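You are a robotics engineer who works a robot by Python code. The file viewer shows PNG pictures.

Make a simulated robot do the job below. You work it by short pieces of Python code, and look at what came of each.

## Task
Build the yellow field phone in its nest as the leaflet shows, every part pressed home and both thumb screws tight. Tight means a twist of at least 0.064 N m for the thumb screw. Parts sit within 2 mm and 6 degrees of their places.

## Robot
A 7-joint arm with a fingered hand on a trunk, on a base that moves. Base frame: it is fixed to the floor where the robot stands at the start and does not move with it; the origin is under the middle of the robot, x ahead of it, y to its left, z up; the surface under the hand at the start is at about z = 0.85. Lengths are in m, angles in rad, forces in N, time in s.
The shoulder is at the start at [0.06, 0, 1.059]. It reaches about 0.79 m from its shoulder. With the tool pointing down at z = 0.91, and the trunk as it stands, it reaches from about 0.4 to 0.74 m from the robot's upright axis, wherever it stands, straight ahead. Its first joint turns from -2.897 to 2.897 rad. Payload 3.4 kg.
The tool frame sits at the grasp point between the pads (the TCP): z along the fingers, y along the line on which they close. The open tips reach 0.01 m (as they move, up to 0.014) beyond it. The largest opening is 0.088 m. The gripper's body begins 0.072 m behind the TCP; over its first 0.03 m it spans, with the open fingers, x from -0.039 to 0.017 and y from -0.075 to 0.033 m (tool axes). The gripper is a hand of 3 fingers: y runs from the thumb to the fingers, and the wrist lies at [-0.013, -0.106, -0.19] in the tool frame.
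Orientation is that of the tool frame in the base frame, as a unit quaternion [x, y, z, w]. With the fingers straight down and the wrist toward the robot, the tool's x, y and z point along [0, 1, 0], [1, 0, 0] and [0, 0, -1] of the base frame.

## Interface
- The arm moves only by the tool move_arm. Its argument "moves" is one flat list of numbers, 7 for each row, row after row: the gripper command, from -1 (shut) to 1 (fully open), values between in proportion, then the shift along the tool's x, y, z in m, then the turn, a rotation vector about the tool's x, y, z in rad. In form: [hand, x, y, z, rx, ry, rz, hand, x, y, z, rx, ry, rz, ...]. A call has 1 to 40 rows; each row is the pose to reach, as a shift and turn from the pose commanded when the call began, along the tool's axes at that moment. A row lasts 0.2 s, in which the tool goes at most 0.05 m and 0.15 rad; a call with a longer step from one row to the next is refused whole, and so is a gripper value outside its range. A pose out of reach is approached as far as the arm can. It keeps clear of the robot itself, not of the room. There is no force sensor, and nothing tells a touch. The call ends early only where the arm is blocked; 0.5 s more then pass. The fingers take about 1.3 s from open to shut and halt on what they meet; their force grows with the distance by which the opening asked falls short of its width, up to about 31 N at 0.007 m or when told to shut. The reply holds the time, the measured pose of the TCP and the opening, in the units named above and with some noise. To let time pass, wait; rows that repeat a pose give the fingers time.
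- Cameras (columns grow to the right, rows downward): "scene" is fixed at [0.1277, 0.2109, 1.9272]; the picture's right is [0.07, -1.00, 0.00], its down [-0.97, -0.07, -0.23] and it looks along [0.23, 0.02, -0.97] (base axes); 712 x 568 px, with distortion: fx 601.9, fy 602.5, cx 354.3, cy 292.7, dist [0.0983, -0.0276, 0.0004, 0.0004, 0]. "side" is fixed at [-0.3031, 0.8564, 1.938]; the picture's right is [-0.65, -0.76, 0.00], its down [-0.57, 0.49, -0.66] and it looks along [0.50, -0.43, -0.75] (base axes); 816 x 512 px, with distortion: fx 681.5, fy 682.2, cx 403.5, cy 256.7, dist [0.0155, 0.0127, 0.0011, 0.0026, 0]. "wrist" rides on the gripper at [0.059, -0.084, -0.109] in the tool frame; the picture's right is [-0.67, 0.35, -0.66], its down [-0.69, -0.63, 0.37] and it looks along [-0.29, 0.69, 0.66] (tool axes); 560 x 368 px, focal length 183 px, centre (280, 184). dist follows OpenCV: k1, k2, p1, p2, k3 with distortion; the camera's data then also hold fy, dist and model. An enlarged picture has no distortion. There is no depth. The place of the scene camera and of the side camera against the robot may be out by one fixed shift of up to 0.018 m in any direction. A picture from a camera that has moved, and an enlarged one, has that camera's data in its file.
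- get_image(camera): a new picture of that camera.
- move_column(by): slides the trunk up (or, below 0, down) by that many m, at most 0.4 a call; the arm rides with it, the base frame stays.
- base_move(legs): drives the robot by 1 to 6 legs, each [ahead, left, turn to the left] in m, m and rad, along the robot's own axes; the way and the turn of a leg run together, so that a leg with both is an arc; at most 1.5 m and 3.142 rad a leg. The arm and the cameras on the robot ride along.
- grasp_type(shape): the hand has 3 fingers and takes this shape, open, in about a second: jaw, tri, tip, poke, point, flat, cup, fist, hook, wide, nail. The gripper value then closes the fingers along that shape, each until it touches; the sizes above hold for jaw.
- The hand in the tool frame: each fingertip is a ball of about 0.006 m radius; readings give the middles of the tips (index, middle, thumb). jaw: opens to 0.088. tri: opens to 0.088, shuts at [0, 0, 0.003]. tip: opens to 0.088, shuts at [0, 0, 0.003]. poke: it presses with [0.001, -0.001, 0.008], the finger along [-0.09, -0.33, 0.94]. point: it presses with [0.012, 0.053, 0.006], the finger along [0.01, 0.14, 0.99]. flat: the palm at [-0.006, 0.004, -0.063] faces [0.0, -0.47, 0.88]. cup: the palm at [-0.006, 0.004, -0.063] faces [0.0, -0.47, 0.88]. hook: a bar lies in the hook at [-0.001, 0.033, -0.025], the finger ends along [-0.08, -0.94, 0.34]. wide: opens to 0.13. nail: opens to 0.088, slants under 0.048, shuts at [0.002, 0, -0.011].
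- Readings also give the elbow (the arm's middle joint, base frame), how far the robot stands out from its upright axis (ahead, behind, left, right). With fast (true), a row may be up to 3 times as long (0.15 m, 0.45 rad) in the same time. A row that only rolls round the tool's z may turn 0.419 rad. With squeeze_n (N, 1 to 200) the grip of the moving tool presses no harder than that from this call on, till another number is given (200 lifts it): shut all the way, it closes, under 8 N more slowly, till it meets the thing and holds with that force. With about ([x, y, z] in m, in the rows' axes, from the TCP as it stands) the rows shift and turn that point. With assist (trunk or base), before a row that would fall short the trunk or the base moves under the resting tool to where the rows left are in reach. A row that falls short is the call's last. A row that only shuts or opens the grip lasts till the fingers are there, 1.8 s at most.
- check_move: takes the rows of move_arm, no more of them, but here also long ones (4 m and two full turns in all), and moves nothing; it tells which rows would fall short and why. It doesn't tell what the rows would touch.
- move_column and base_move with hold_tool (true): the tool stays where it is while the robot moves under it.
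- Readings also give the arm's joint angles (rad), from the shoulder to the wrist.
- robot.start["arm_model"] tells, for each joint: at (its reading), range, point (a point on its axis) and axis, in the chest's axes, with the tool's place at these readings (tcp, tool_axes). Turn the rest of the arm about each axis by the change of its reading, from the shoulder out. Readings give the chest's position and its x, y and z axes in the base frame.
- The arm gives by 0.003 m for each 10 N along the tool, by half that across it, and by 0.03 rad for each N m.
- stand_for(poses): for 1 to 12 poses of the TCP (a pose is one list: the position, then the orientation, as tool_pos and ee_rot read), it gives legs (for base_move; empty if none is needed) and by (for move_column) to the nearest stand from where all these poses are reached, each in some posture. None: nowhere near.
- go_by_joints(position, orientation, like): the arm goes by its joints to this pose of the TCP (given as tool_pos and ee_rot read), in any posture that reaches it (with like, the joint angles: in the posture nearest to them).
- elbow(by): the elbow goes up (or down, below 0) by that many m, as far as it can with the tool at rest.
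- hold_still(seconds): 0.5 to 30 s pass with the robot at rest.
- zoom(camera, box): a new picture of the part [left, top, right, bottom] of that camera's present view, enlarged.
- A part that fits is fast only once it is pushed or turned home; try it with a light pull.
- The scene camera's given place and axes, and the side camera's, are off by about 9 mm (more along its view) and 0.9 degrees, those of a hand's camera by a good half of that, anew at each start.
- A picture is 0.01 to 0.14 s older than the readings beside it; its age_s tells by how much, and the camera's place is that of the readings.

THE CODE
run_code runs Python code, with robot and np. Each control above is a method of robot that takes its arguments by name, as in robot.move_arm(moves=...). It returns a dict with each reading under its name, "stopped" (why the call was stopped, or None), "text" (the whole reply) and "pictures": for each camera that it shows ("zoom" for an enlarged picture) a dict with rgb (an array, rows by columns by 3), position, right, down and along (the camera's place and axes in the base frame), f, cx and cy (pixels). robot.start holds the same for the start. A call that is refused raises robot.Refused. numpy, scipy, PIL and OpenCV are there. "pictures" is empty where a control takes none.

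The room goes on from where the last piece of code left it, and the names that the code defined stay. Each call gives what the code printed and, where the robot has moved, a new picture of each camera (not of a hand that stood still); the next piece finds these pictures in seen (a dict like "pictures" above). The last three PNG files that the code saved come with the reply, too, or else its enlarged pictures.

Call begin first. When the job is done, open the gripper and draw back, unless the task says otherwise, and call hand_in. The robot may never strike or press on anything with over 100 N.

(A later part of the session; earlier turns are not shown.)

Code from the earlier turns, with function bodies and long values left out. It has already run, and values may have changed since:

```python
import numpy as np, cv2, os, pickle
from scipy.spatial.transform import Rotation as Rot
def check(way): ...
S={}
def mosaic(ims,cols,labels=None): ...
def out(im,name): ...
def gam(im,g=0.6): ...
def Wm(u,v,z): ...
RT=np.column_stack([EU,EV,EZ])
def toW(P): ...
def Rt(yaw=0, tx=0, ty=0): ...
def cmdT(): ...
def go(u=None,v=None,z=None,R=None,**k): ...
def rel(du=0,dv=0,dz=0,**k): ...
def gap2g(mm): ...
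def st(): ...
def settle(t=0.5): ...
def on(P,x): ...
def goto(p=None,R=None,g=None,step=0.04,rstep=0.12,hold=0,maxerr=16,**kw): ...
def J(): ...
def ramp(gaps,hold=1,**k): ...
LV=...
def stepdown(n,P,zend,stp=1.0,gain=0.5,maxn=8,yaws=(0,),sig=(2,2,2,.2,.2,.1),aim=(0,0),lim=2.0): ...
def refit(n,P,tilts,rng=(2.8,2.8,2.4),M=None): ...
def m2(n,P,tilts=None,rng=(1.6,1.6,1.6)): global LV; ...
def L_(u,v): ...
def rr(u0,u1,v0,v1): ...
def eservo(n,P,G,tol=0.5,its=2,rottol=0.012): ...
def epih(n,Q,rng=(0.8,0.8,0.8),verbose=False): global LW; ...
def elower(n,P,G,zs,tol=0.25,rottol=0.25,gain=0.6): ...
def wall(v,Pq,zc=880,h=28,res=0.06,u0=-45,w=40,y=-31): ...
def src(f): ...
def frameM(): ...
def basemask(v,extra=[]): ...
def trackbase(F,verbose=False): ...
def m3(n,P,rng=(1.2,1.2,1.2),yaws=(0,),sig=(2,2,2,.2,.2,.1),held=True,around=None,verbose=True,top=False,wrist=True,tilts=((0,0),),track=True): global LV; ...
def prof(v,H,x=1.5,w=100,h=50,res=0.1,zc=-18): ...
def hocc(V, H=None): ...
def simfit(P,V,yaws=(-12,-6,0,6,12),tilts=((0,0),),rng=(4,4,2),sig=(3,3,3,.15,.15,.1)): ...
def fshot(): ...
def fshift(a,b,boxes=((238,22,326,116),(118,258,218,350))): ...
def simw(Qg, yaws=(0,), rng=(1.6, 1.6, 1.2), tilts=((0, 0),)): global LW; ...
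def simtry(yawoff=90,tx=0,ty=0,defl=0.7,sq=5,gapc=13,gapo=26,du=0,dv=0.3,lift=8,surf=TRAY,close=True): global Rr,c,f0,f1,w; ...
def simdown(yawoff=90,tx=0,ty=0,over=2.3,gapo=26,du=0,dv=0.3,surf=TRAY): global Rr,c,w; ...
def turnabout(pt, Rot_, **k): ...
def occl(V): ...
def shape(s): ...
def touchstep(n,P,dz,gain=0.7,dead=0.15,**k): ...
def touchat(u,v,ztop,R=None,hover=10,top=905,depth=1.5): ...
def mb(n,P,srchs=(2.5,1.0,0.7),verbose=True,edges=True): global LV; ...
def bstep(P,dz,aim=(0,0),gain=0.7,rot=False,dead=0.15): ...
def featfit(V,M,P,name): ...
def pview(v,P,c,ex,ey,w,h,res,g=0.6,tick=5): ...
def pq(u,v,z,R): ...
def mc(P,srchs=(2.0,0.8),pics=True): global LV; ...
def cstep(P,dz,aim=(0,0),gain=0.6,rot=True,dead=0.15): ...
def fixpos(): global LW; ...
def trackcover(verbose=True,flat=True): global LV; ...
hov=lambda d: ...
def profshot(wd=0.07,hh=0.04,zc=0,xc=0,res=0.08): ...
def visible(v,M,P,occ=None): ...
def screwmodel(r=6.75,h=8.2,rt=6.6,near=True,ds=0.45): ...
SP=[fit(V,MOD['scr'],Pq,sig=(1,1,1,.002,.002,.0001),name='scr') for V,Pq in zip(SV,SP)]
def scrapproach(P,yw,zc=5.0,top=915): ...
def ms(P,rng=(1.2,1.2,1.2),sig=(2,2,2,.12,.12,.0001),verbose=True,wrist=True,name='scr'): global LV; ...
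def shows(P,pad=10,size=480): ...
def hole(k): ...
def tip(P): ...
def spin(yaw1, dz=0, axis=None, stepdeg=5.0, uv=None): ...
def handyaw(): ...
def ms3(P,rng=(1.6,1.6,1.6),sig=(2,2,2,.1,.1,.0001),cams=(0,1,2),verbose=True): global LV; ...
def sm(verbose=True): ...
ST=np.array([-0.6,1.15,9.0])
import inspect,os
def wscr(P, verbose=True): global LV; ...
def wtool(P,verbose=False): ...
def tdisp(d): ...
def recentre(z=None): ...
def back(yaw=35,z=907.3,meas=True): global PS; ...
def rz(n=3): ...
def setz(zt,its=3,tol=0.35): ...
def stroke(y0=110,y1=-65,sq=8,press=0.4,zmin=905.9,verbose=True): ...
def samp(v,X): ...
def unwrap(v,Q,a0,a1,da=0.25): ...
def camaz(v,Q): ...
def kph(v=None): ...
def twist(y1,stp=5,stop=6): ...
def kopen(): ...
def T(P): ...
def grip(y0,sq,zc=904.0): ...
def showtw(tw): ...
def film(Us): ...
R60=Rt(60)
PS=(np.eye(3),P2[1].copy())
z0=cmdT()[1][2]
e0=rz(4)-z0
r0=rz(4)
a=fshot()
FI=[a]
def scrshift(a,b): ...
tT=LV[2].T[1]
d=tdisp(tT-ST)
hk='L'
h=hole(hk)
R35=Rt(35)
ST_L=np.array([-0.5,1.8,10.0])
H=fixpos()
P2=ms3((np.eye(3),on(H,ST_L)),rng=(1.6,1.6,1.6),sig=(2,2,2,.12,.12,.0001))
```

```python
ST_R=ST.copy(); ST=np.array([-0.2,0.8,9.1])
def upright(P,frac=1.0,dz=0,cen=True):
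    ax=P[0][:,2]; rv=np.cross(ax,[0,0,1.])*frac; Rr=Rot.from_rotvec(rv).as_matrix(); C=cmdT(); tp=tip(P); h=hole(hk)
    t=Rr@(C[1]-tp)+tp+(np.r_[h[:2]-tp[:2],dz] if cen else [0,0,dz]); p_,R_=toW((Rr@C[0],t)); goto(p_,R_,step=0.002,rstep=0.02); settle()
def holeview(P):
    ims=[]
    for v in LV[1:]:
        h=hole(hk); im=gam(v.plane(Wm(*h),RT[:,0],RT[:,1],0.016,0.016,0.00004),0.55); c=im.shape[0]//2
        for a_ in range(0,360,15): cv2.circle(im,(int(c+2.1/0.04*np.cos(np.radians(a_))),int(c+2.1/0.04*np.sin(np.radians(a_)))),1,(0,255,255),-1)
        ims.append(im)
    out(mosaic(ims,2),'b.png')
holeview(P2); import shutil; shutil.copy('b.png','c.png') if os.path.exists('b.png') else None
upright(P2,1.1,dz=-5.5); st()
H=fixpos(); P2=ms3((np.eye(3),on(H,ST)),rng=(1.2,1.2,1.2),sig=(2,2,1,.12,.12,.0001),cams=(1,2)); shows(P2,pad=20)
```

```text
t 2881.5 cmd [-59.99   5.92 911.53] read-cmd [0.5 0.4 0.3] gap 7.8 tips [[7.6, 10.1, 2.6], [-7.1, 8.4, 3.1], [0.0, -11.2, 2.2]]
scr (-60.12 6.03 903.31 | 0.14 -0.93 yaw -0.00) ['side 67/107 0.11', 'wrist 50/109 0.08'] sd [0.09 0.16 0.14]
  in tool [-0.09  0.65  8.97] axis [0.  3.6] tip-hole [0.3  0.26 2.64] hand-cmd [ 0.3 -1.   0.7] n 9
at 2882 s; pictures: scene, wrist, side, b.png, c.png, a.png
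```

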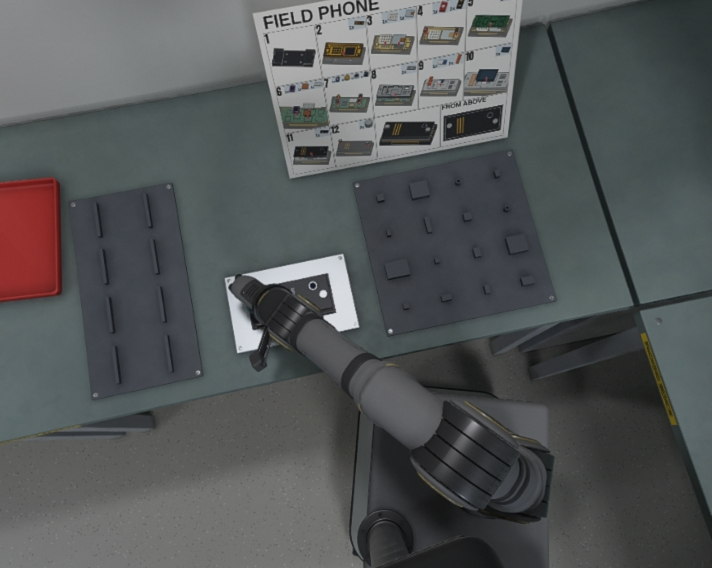

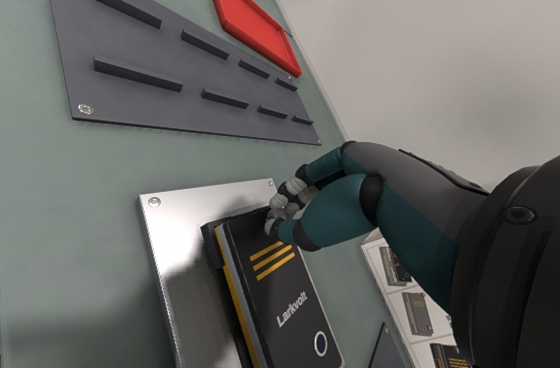

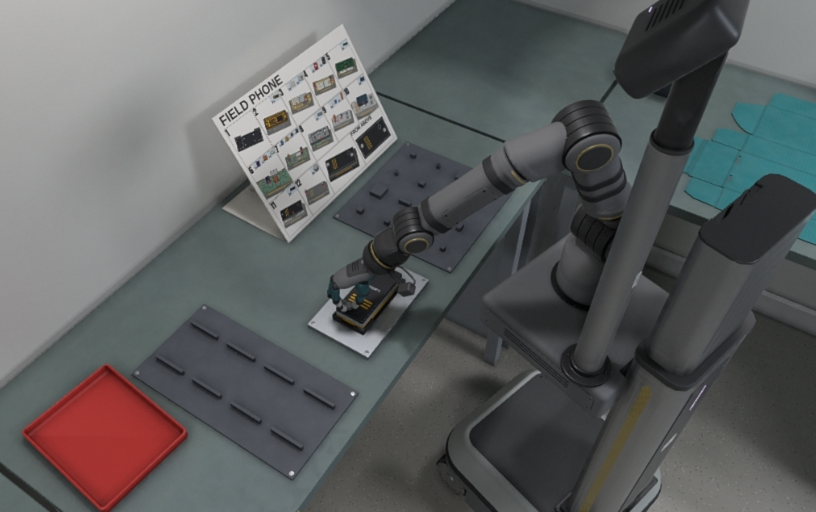

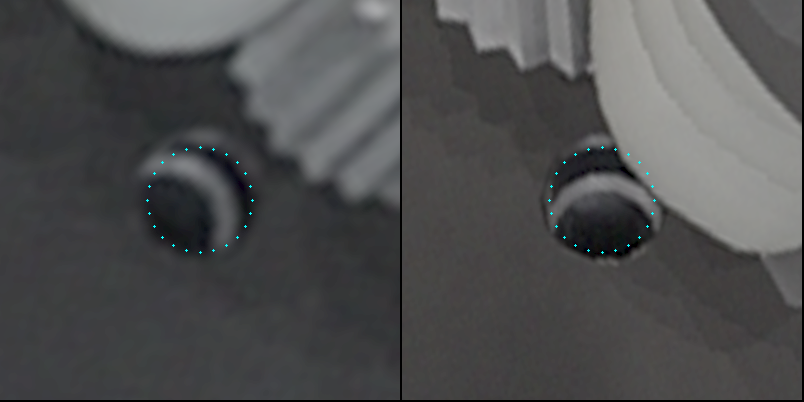

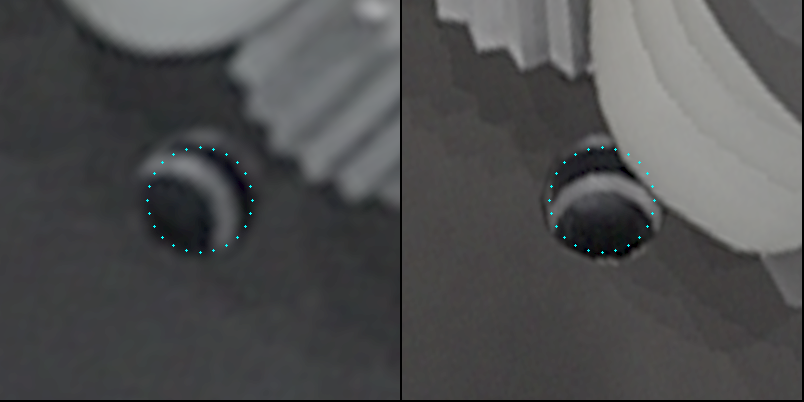

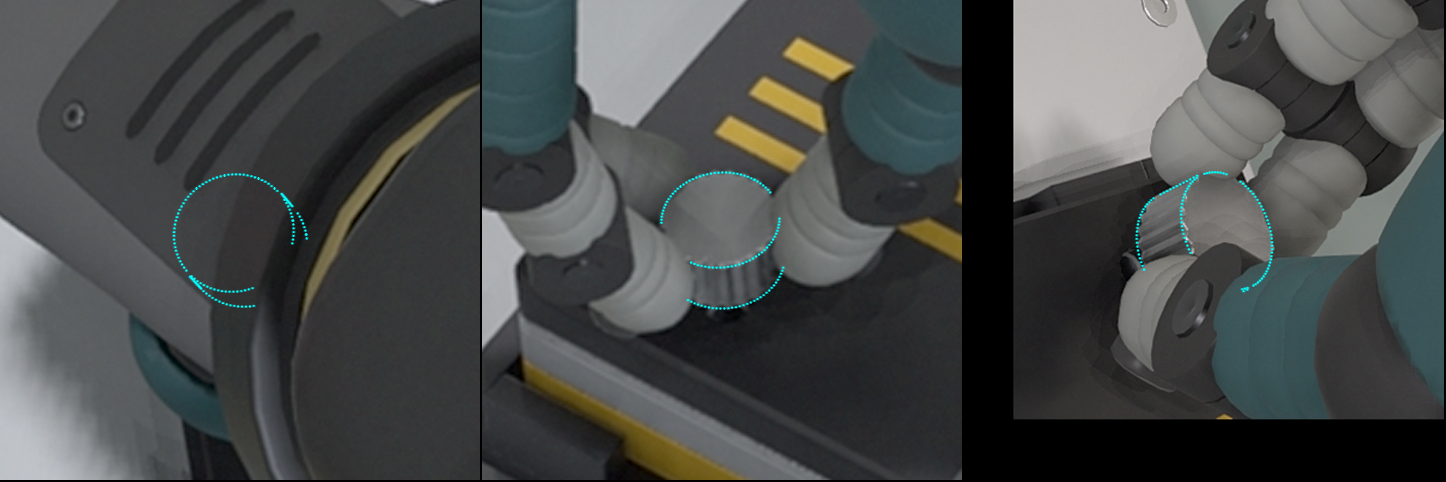

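```python
def sm2(verbose=True):
    H=fixpos(); return ms3((np.eye(3),on(H,ST)),rng=(1.2,1.2,1.2),sig=(1,1,.7,.08,.08,.0001),cams=(1,2),verbose=verbose)
for i in range(9):
    e=tip(P2)-hole(hk); print(i,'e',e.round(2),'cmd z %.2f'%cmdT()[1][2])
    if e[2]<-2.75: break
    lat=-0.5*e[:2] if (np.linalg.norm(e[:2])>0.35 and e[2]>-0.3) else np.zeros(2)
    dz=-0.9 if (e[2]>1.2 or np.linalg.norm(e[:2])<0.6) else 0
    rel(du=lat[0],dv=lat[1],dz=dz,step=0.001); settle(); P2=sm2()
    if S['H'][1][2]-cmdT()[1][2]>2.3: print('blocked'); break
st(); shows(P2,pad=20)
```

```text
0 e [0.3  0.26 2.64] cmd z 911.53
scr (-60.26 5.71 902.44 | 0.10 -1.53 yaw -0.00) ['side 58/107 0.12', 'wrist 48/113 0.09'] sd [0.1  0.16 0.15]
  in tool [-0.22  0.69  9.04] axis [0.5 3.9] tip-hole [ 0.22 -0.06  1.77] hand-cmd [ 0.3 -1.2  0.8] n 10
1 e [ 0.22 -0.06  1.77] cmd z 910.63
scr (-60.56 4.95 901.99 | -0.50 -1.27 yaw 0.01) ['side 60/107 0.11', 'wrist 48/111 0.09'] sd [0.09 0.16 0.14]
  in tool [-0.02  0.61  8.89] axis [-0.   4.3] tip-hole [-0.11 -0.88  1.32] hand-cmd [ 0.1 -1.8  1.1] n 9
2 e [-0.11 -0.88  1.32] cmd z 909.73
scr (-60.48 5.94 900.47 | -0.04 -1.50 yaw 0.00) ['side 63/107 0.10', 'wrist 47/111 0.10'] sd [0.09 0.16 0.14]
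  in tool [-0.16  0.64  9.04] axis [0.4 4. ] tip-hole [-0.01  0.16 -0.2 ] hand-cmd [ 0.  -1.4  0.6] n 9
3 e [-0.01  0.16 -0.2 ] cmd z 908.83
scr (-60.57 6.54 899.82 | -0.02 -1.41 yaw 0.00) ['side 59/108 0.11', 'wrist 45/113 0.08'] sd [0.09 0.16 0.15]
  in tool [-0.29  0.83  9.26] axis [0.3 4. ] tip-hole [-0.1   0.76 -0.85] hand-cmd [-0.  -1.   1.1] n 9
4 e [-0.1   0.76 -0.85] cmd z 907.93
scr (-60.59 6.54 899.82 | 0.02 -1.40 yaw -0.00) ['side 56/107 0.12', 'wrist 45/113 0.10'] sd [0.09 0.17 0.15]
  in tool [-0.3   0.86  9.27] axis [0.4 4. ] tip-hole [-0.12  0.76 -0.84] hand-cmd [-0.1 -1.1  1.1] n 9
5 e [-0.12  0.76 -0.84] cmd z 907.93
scr (-60.57 6.49 899.86 | -0.15 -1.67 yaw 0.00) ['side 58/107 0.10', 'wrist 46/113 0.10'] sd [0.09 0.17 0.15]
  in tool [-0.28  0.79  9.24] axis [0.5 4.3] tip-hole [-0.07  0.69 -0.81] hand-cmd [-0.1 -1.   1.1] n 9
6 e [-0.07  0.69 -0.81] cmd z 907.93
scr (-60.58 6.52 899.85 | 0.02 -1.47 yaw -0.00) ['side 61/108 0.09', 'wrist 45/113 0.09'] sd [0.09 0.17 0.15]
  in tool [-0.3   0.83  9.25] axis [0.4 4. ] tip-hole [-0.1   0.74 -0.82] hand-cmd [-0.1 -1.1  1.1] n 9
7 e [-0.1   0.74 -0.82] cmd z 907.93
scr (-60.55 6.51 899.83 | -0.21 -1.76 yaw 0.00) ['side 56/108 0.12', 'wrist 46/114 0.09'] sd [0.09 0.16 0.14]
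  in tool [-0.31  0.81  9.27] axis [0.5 4.4] tip-hole [-0.05  0.71 -0.83] hand-cmd [-0.1 -1.   1.1] n 9
8 e [-0.05  0.71 -0.83] cmd z 907.93
scr (-60.83 6.35 900.11 | -0.69 -1.36 yaw 0.01) ['side 57/111 0.11', 'wrist 46/116 0.11'] sd [0.09 0.16 0.14]
  in tool [0.01 0.85 8.99] axis [-0.1  4.5] tip-hole [-0.37  0.5  -0.56] hand-cmd [-0.1 -1.   1.1] n 9
t 2889.5 cmd [-60.09   6.23 907.93] read-cmd [-1.  -0.8  0.3] gap 8.1 tips [[7.6, 10.1, 2.6], [-7.1, 8.4, 3.1], [0.0, -11.2, 2.2]]
at 2890 s; pictures: scene, wrist, side, a.png
```

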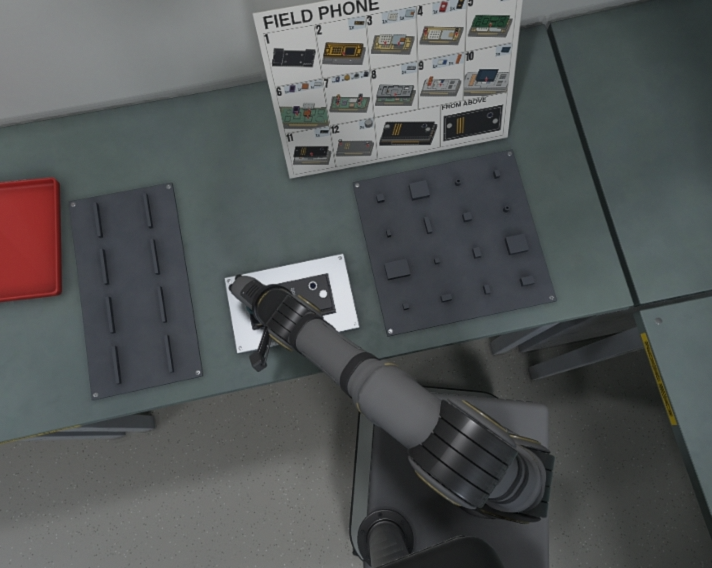

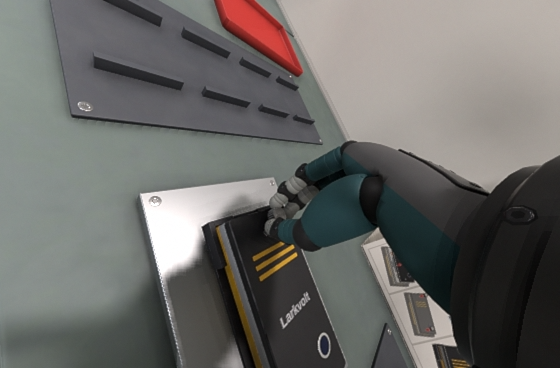

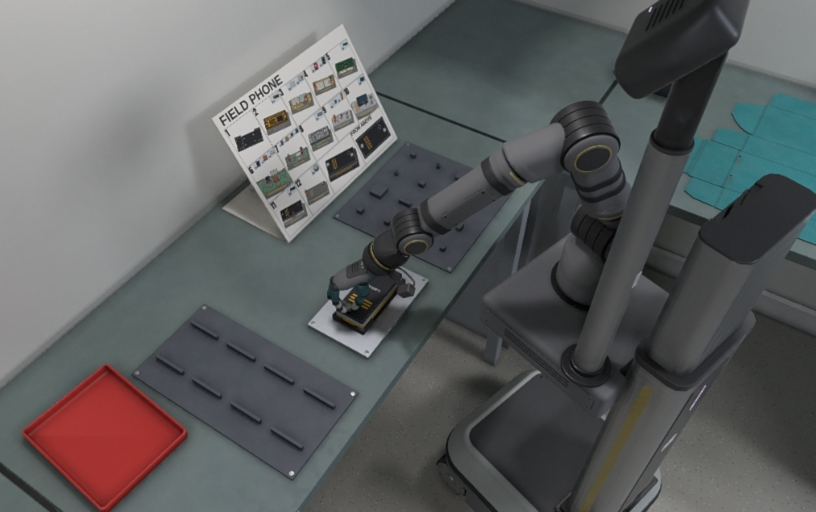

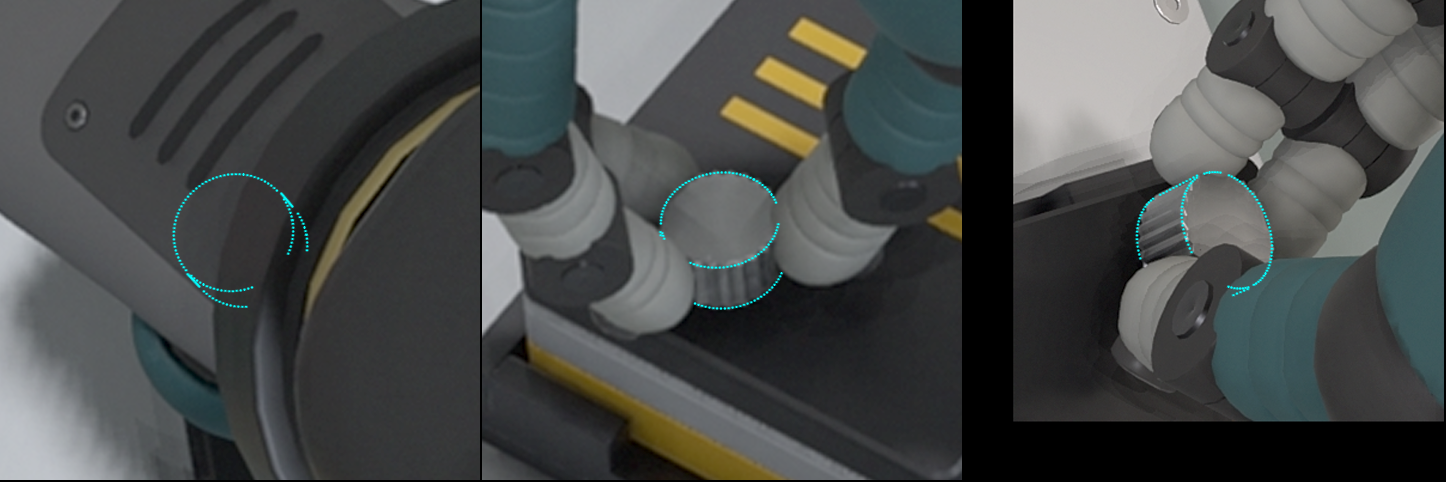

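```python
rel(dv=-0.5,dz=-0.6,step=0.001); settle(); P2=sm2()
for i in range(5):
    e=tip(P2)-hole(hk); print(i,'e',e.round(2),'cmd z %.2f'%cmdT()[1][2])
    if e[2]<-2.9: break
    lat=-0.5*e[:2] if np.linalg.norm(e[:2])>0.45 else np.zeros(2)
    rel(du=lat[0],dv=lat[1],dz=-0.7,step=0.001); settle(); P2=sm2()
    if S['H'][1][2]-cmdT()[1][2]>2.3: print('blocked'); break
st(); shows(P2,pad=20)
```

```text
scr (-60.60 6.62 898.56 | 0.93 -1.54 yaw -0.01) ['side 51/84 0.08', 'wrist 34/96 0.13'] sd [0.1  0.18 0.15]
  in tool [-0.15  1.57  9.75] axis [1.  3.3] tip-hole [-0.12  0.94 -2.11] hand-cmd [ 0.5 -1.   0.9] n 10
0 e [-0.12  0.94 -2.11] cmd z 907.33
scr (-60.32 6.10 898.22 | 0.52 -1.17 yaw -0.01) ['side 51/88 0.11', 'wrist 24/95 0.16'] sd [0.11 0.17 0.16]
  in tool [0.03 1.82 9.69] axis [0.6 3.4] tip-hole [ 0.13  0.37 -2.45] hand-cmd [ 1.  -1.1  1.2] n 9
1 e [ 0.13  0.37 -2.45] cmd z 906.63
scr (-60.48 6.50 896.89 | 0.63 -0.13 yaw -0.00) ['side 44/92 0.12', 'wrist 35/95 0.13'] sd [0.1  0.18 0.15]
  in tool [-0.04  2.14  9.88] axis [-0.3  2.7] tip-hole [-0.14  0.78 -3.78] hand-cmd [ 1.  -1.1  0.7] n 9
2 e [-0.14  0.78 -3.78] cmd z 905.93
t 2892.3 cmd [-60.03   5.26 905.93] read-cmd [ 0.4 -0.2  0.1] gap 8.1 tips [[7.6, 10.1, 2.6], [-6.3, 10.3, 3.7], [0.0, -9.6, 1.6]]
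at 2892 s; pictures: scene, wrist, side, a.png
```

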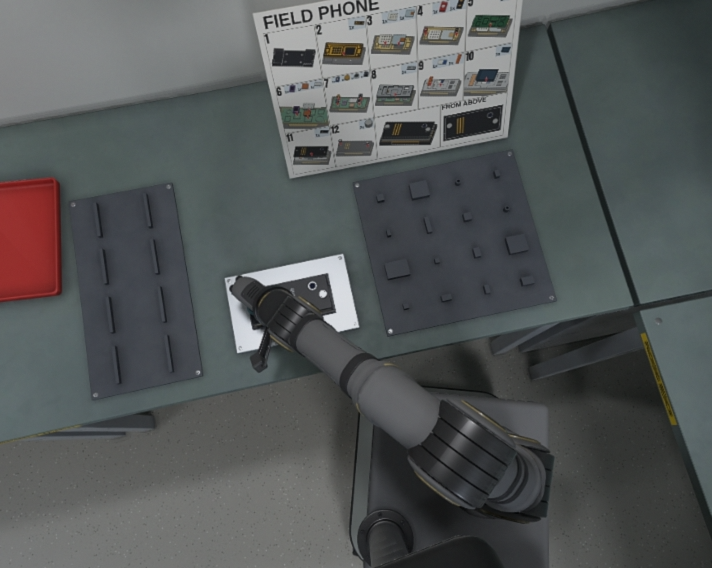

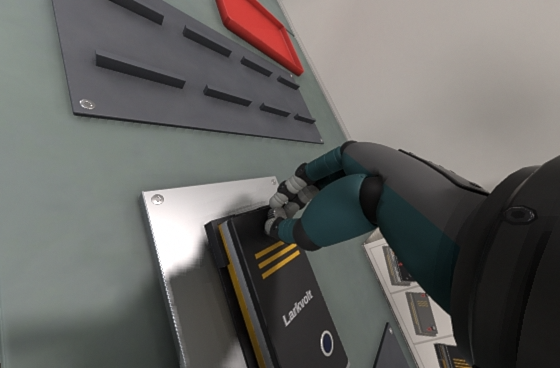

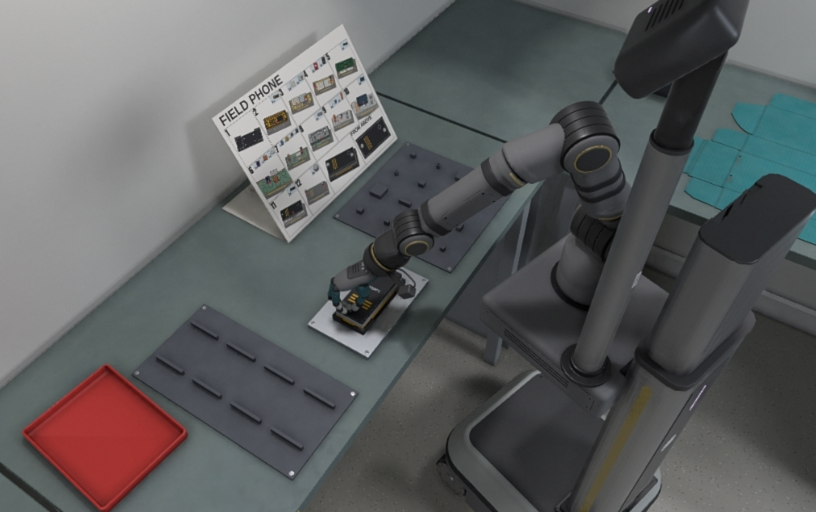

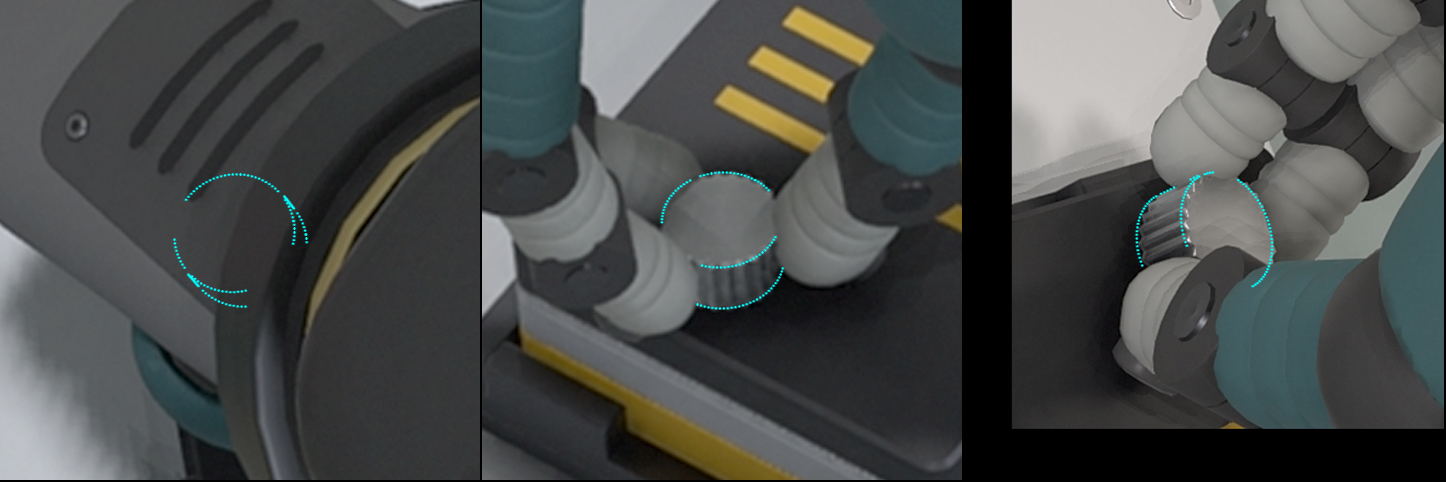

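```python
S['yaw']=handyaw(); print(S['yaw'])
rel(dz=-0.6,step=0.001); settle(); st()
spin(-65,dz=-0.2,axis=hole(hk)); st(); J()
ramp([14,24],hold=3); rel(dz=2,step=0.001); go(R=Rt(-65),step=0.002,rstep=0.03); S['yaw']=handyaw(); ST=ST_R.copy()
PS=(np.eye(3),hole(hk)+[0,0,2.6]); back(); shows(PS)
```

```text
35.028894835848774
t 2893.6 cmd [-60.03   5.26 905.33] read-cmd [ 0.5 -0.3  0.6] gap 9.2 tips [[7.7, 9.5, 2.0], [-8.1, 10.1, 3.3], [0.0, -9.6, 1.6]]
t 2899.4 cmd [-60.89   5.58 905.13] read-cmd [-1.  -0.4  0.8] gap 10.8 tips [[6.7, 9.7, 3.3], [-8.1, 8.4, 2.3], [1.5, -11.4, 2.5]]
joints [-1.658, 0.967, -0.717, 1.138, -0.07, 1.487, 1.958]
scr (-60.26 5.92 897.69 | -0.10 -1.77 yaw 0.00) ['side 121/164 0.10', 'wrist 94/162 0.10'] sd [0.06 0.08 0.09]
  in tool [-0.95  2.19 10.45] axis [1.4 1.3] tip-hole [ 0.16  0.1  -2.99] hand-cmd [ 0.3 -1.   0.8] n 9
  head above cover 2.81 cover [ -0.19  -0.18 887.88]
at 2911 s; pictures: scene, wrist, side, a.png
```

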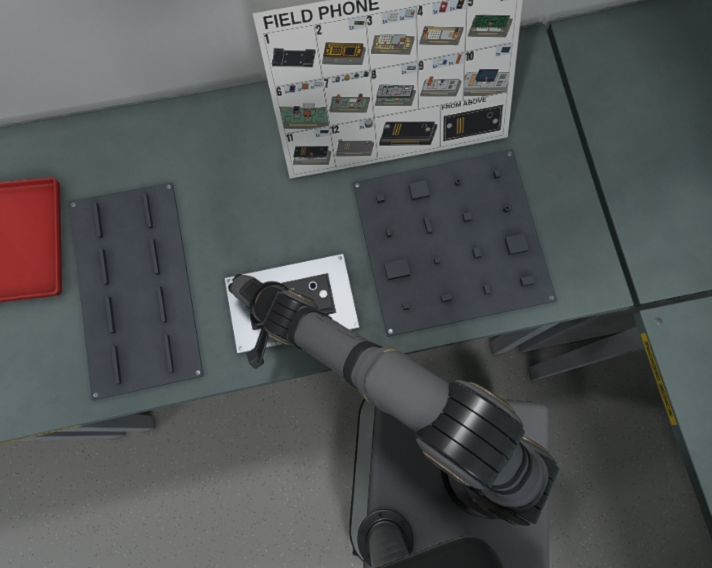

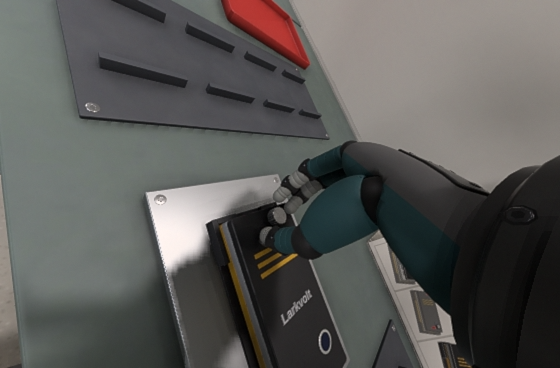

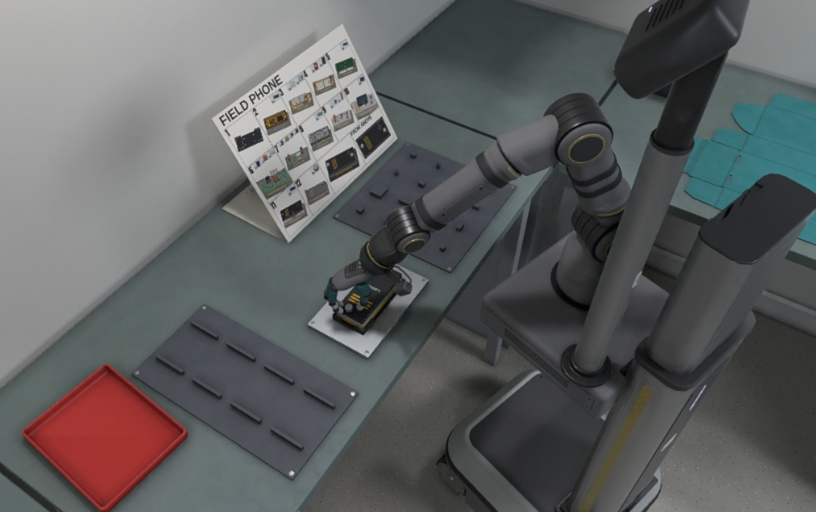

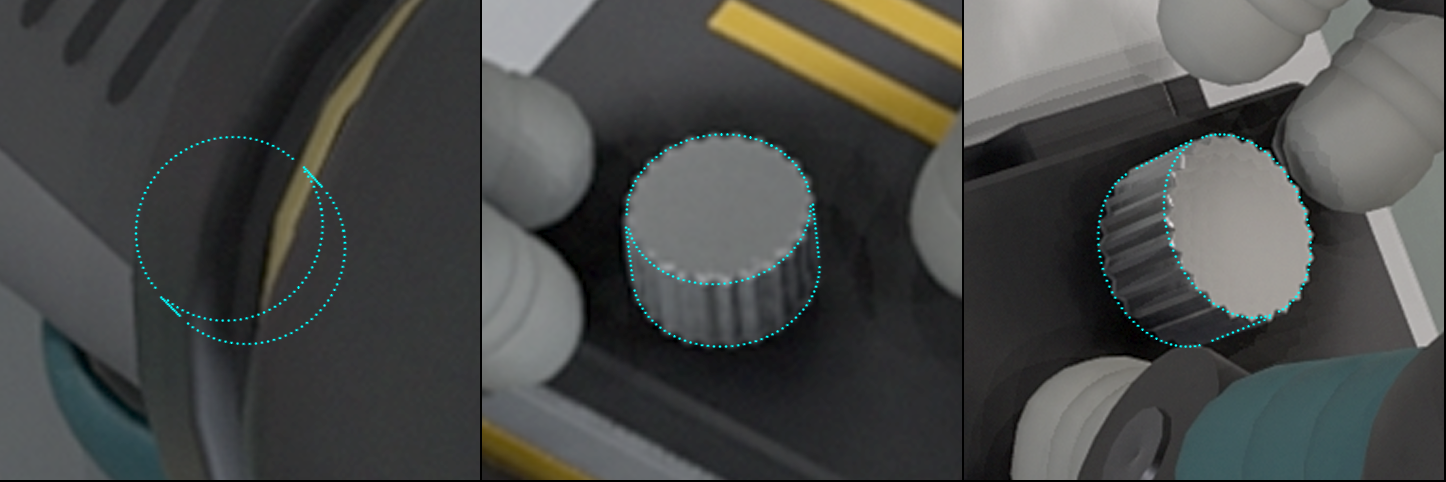

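```python
IM=[]
for i in range(3):
    IM+=stroke(press=0.6 if i==0 else 0.3); J(); back()
out(mosaic([cv2.resize(gam(v.rgb[130:290,70:250],0.6),None,fx=1.6,fy=1.6,interpolation=cv2.INTER_CUBIC) for v in IM],3),'b.png'); shows(PS)
```

```text
off [0.1  0.84] zt 9.9
  z 907.20 for 906.99
t 2921.0 cmd [-58.95   5.74 905.9 ] read-cmd [-0.3 -1.3  1.2] gap 9.0 tips [[7.7, 8.0, 2.6], [-7.0, 11.3, 2.7], [0.5, -10.5, 2.0]]
t 2925.8 cmd [-60.25   4.5  905.75] read-cmd [-1.7 -0.   1. ] gap 8.4 tips [[7.7, 8.0, 2.6], [-6.5, 9.6, 3.9], [0.8, -9.8, 2.2]]
t 2930.5 cmd [-61.55   5.75 905.6 ] read-cmd [-0.1  0.1 -0.2] gap 6.9 tips [[7.1, 7.7, 3.1], [-7.4, 8.6, 3.3], [1.1, -10.3, 2.0]]
joints [-1.676, 0.932, -0.75, 1.19, -0.017, 1.433, 1.941]
scr (-60.20 5.93 897.20 | -0.21 -1.48 yaw 0.00) ['side 118/164 0.09', 'wrist 100/158 0.10'] sd [0.06 0.08 0.08]
  in tool [-1.01  2.25 10.66] axis [1.2 1.1] tip-hole [ 0.2   0.15 -3.49] hand-cmd [ 0.3 -1.   0.6] n 9
  head above cover 2.31 cover [ -0.19  -0.21 887.89]
  off [0.92 0.14] zt 9.0
  z 906.20 for 906.50
t 2947.0 cmd [-58.95   5.71 906.2 ] read-cmd [-1.  -1.1 -0.1] gap 8.1 tips [[7.2, 8.2, 2.4], [-7.4, 10.1, 3.1], [-0.9, -11.2, 1.6]]
t 2951.7 cmd [-60.26   4.47 906.05] read-cmd [-1.4 -0.9  0.8] gap 7.4 tips [[8.3, 7.9, 2.4], [-7.7, 11.2, 2.9], [0.4, -9.4, 0.9]]
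t 2956.3 cmd [-61.55   5.71 905.9 ] read-cmd [-0.3  0.7  0.2] gap 7.7 tips [[7.4, 8.4, 2.7], [-7.2, 9.6, 3.0], [0.0, -10.5, 1.7]]
joints [-1.695, 0.939, -0.785, 1.197, 0.007, 1.426, 1.923]
scr (-60.25 5.90 896.92 | -0.28 -1.44 yaw 0.01) ['side 130/164 0.07', 'wrist 97/155 0.10'] sd [0.06 0.08 0.08]
  in tool [-0.52  2.35 11.79] axis [1.  1.1] tip-hole [ 0.16  0.1  -3.77] hand-cmd [ 0.6 -0.8  1.4] n 9
  head above cover 2.03 cover [ -0.21  -0.18 887.89]
  off [0.55 0.84] zt 9.7
  z 905.50 for 906.22
t 2976.5 cmd [-58.97   5.71 905.01] read-cmd [ 0.9 -1.1  0.5] gap 7.8 tips [[7.0, 7.6, 3.3], [-6.8, 11.1, 3.0], [0.1, -9.9, 2.4]]
t 2981.3 cmd [-60.27   4.47 904.86] read-cmd [-1.1 -0.6  1.6] gap 7.4 tips [[7.0, 7.6, 3.3], [-6.8, 11.1, 3.0], [1.0, -9.1, 2.3]]
t 2985.8 cmd [-61.56   5.72 904.71] read-cmd [-0.   0.1  2.8] gap 6.9 tips [[7.0, 7.6, 3.3], [-6.3, 10.0, 3.5], [-0.3, -9.7, 2.0]]
joints [-1.712, 0.949, -0.815, 1.201, 0.028, 1.422, 1.915]
scr (-60.25 5.93 896.63 | 0.11 -1.35 yaw -0.00) ['side 115/164 0.10', 'wrist 108/163 0.10'] sd [0.06 0.08 0.08]
  in tool [-0.67  2.73 12.36] axis [1.1 0.6] tip-hole [ 0.16  0.16 -4.05] hand-cmd [ 0.7 -1.2  1.7] n 9
  head above cover 1.75 cover [ -0.22  -0.16 887.89]
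at 2994 s; pictures: scene, wrist, side, b.png, a.png
```

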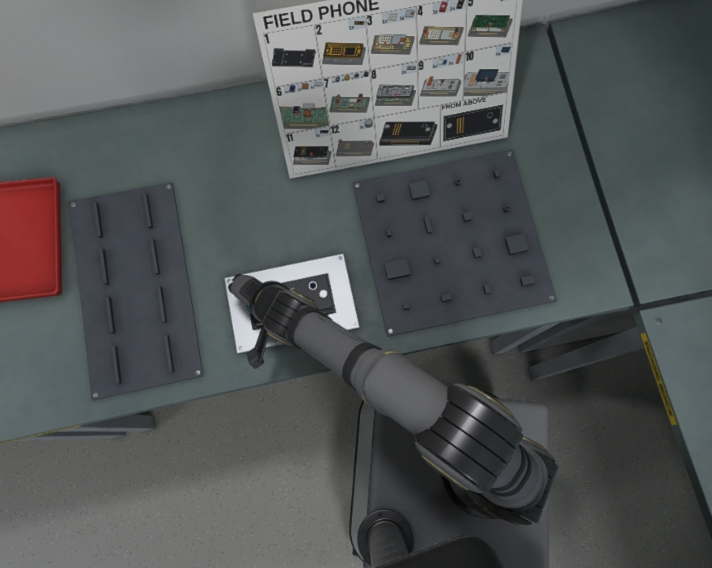

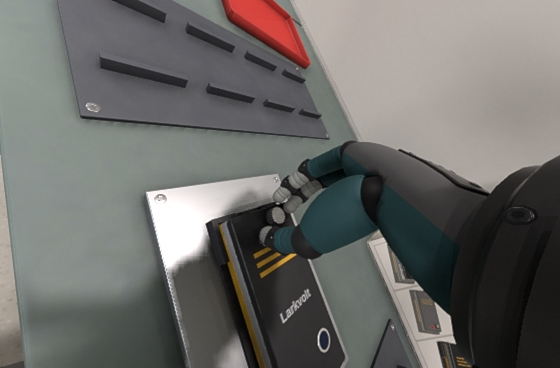

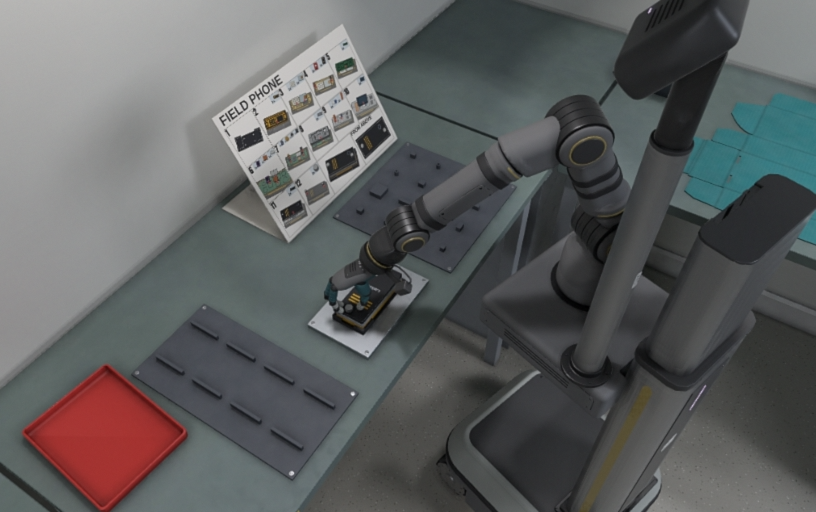

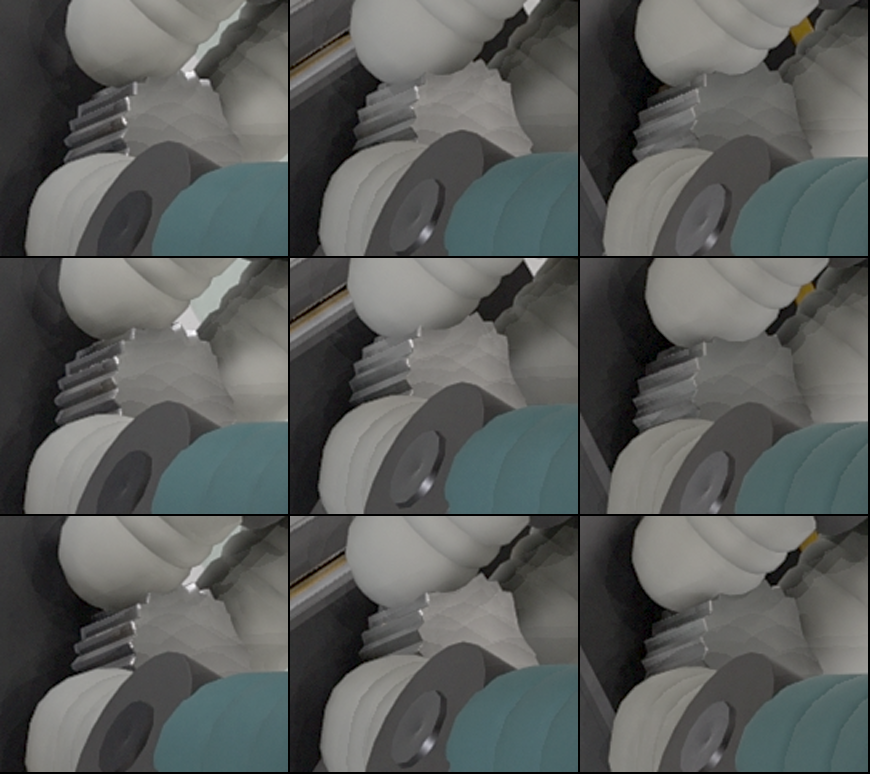

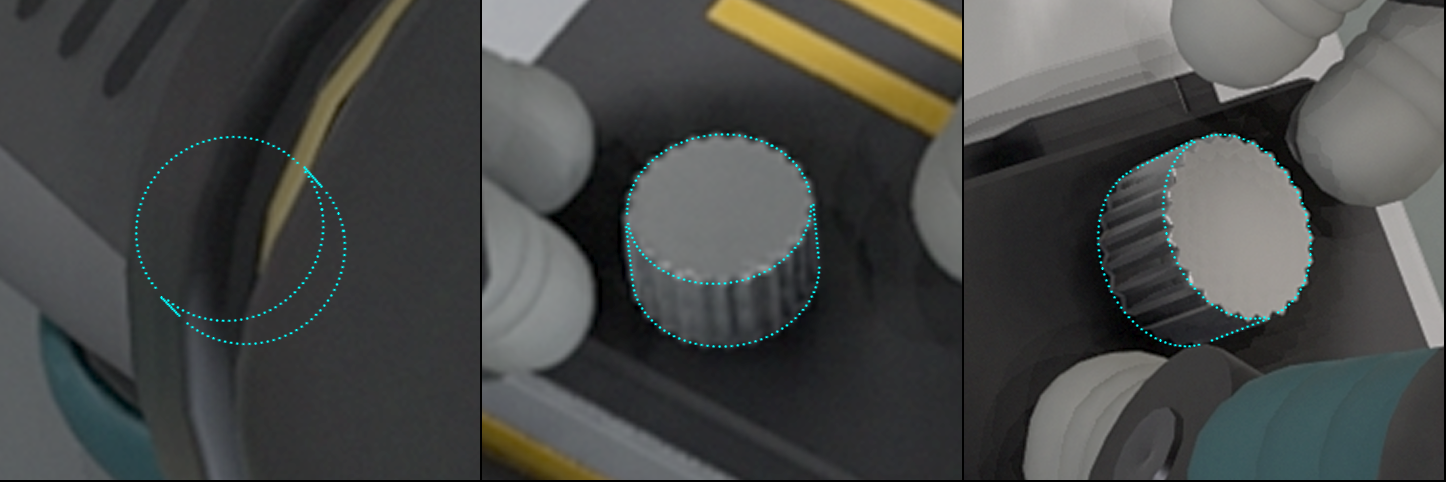

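```python
IM=[]
for i in range(4):
    IM+=stroke(press=0.3); back()
J(); print(kopen())
out(mosaic([cv2.resize(gam(v.rgb[130:290,70:250],0.6),None,fx=1.6,fy=1.6,interpolation=cv2.INTER_CUBIC) for v in IM],3),'b.png'); shows(PS)
```

```text
off [-1.24  0.94] zt 9.8
  off [-0.21  0.82]
  z 906.60 for 905.93
t 3007.9 cmd [-59.6    6.19 904.03] read-cmd [ 1.  -1.2  0.6] gap 8.9 tips [[7.3, 9.1, 2.8], [-7.9, 10.8, 2.6], [-0.1, -9.5, 2.0]]
t 3012.6 cmd [-59.84   5.12 904.03] read-cmd [-1.2 -0.6  2.2] gap 9.1 tips [[7.3, 9.1, 2.8], [-7.5, 10.9, 2.2], [0.2, -9.6, 2.1]]
t 3017.3 cmd [-60.92   5.31 904.03] read-cmd [-1.3 -0.   3.2] gap 9.8 tips [[7.3, 9.1, 2.8], [-6.6, 9.1, 1.5], [0.3, -10.9, 2.3]]
scr (-60.26 5.93 896.29 | -0.13 -1.30 yaw 0.00) ['side 126/164 0.09', 'wrist 96/163 0.10'] sd [0.06 0.08 0.08]
  in tool [-0.97  2.64 12.39] axis [1.1 0.9] tip-hole [ 0.16  0.16 -4.39] hand-cmd [ 0.5 -1.3  1.4] n 9
  head above cover 1.41 cover [ -0.22  -0.18 887.88]
  off [-0.92  0.49] zt 10.9
  z 906.35 for 905.90
t 3037.9 cmd [-58.98   5.7  905.32] read-cmd [-0.8 -1.1  1.5] gap 7.8 tips [[6.6, 7.9, 2.7], [-7.5, 10.6, 2.5], [0.9, -9.6, 2.4]]
t 3042.6 cmd [-60.28   4.46 905.32] read-cmd [ 0.5 -1.6  1.8] gap 7.9 tips [[8.8, 8.2, 3.2], [-8.4, 10.8, 2.3], [-0.6, -8.8, 2.8]]
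t 3047.3 cmd [-61.58   5.7  905.32] read-cmd [0.1 0.2 1.9] gap 7.8 tips [[7.8, 7.3, 3.7], [-7.2, 9.3, 3.0], [1.7, -9.8, 2.5]]
scr (-60.30 5.95 895.91 | 0.06 -0.81 yaw -0.00) ['side 126/166 0.08', 'wrist 102/163 0.10'] sd [0.06 0.08 0.08]
  in tool [-1.03  2.62 12.32] axis [0.7 0.3] tip-hole [ 0.06  0.19 -4.77] hand-cmd [ 0.3 -1.2  0.9] n 9
  head above cover 1.03 cover [ -0.21  -0.16 887.88]
  off [-0.45  0.48] zt 10.3
  z 906.30 for 905.90
t 3067.2 cmd [-58.97   5.71 904.68] read-cmd [-0.2  0.   1.3] gap 10.5 tips [[7.2, 9.0, 2.6], [-6.9, 11.4, 3.4], [0.0, -10.3, 1.6]]
t 3072.0 cmd [-60.28   4.47 904.68] read-cmd [-0.1 -1.4  1.5] gap 9.4 tips [[7.2, 9.0, 2.6], [-7.7, 10.7, 2.3], [-0.2, -8.3, 1.9]]
t 3076.7 cmd [-61.57   5.72 904.68] read-cmd [-0.4 -0.6  1.9] gap 9.8 tips [[6.9, 7.6, 2.5], [-7.2, 10.4, 2.6], [-1.3, -10.9, 2.2]]
scr (-60.26 5.87 895.67 | -0.18 -1.16 yaw 0.00) ['side 123/164 0.08', 'wrist 96/163 0.11'] sd [0.06 0.08 0.09]
  in tool [-0.48  3.05 13.32] axis [1.  0.7] tip-hole [ 0.11  0.08 -5.02] hand-cmd [ 1.1 -1.4  1.7] n 9
  head above cover 0.77 cover [ -0.2  -0.2 887.9]
  off [-1.47  0.13] zt 11.7
  off [ 0.2  -0.07]
  z 905.50 for 905.90
t 3097.8 cmd [-59.69   5.78 904.12] read-cmd [-0.6 -0.3  1. ] gap 7.8 tips [[7.4, 9.1, 3.3], [-7.1, 9.8, 3.5], [-0.1, -10.2, 2.4]]
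t 3102.6 cmd [-60.22   5.21 904.12] read-cmd [-0.9 -1.   1.8] gap 9.8 tips [[6.9, 8.9, 2.4], [-7.1, 9.8, 3.5], [-0.6, -10.1, 1.6]]
t 3107.4 cmd [-60.82   5.72 904.12] read-cmd [ 1.2 -1.   1.2] gap 7.0 tips [[7.7, 8.9, 3.1], [-6.9, 9.7, 2.8], [-0.6, -10.1, 1.6]]
scr (-60.25 5.97 895.32 | 0.12 -0.82 yaw -0.00) ['side 120/166 0.09', 'wrist 89/150 0.10'] sd [0.07 0.08 0.09]
  in tool [-0.65  2.27 13.93] axis [0.9 0.5] tip-hole [ 0.08  0.2  -5.37] hand-cmd [ 0.5 -0.8  1.9] n 9
  head above cover 0.42 cover [ -0.19  -0.21 887.89]
joints [-1.187, 0.304, -0.159, 1.979, -0.18, 0.223, 0.312]
(np.float64(4.7), np.float64(12.0))
at 3115 s; pictures: scene, wrist, side, b.png, a.png
```

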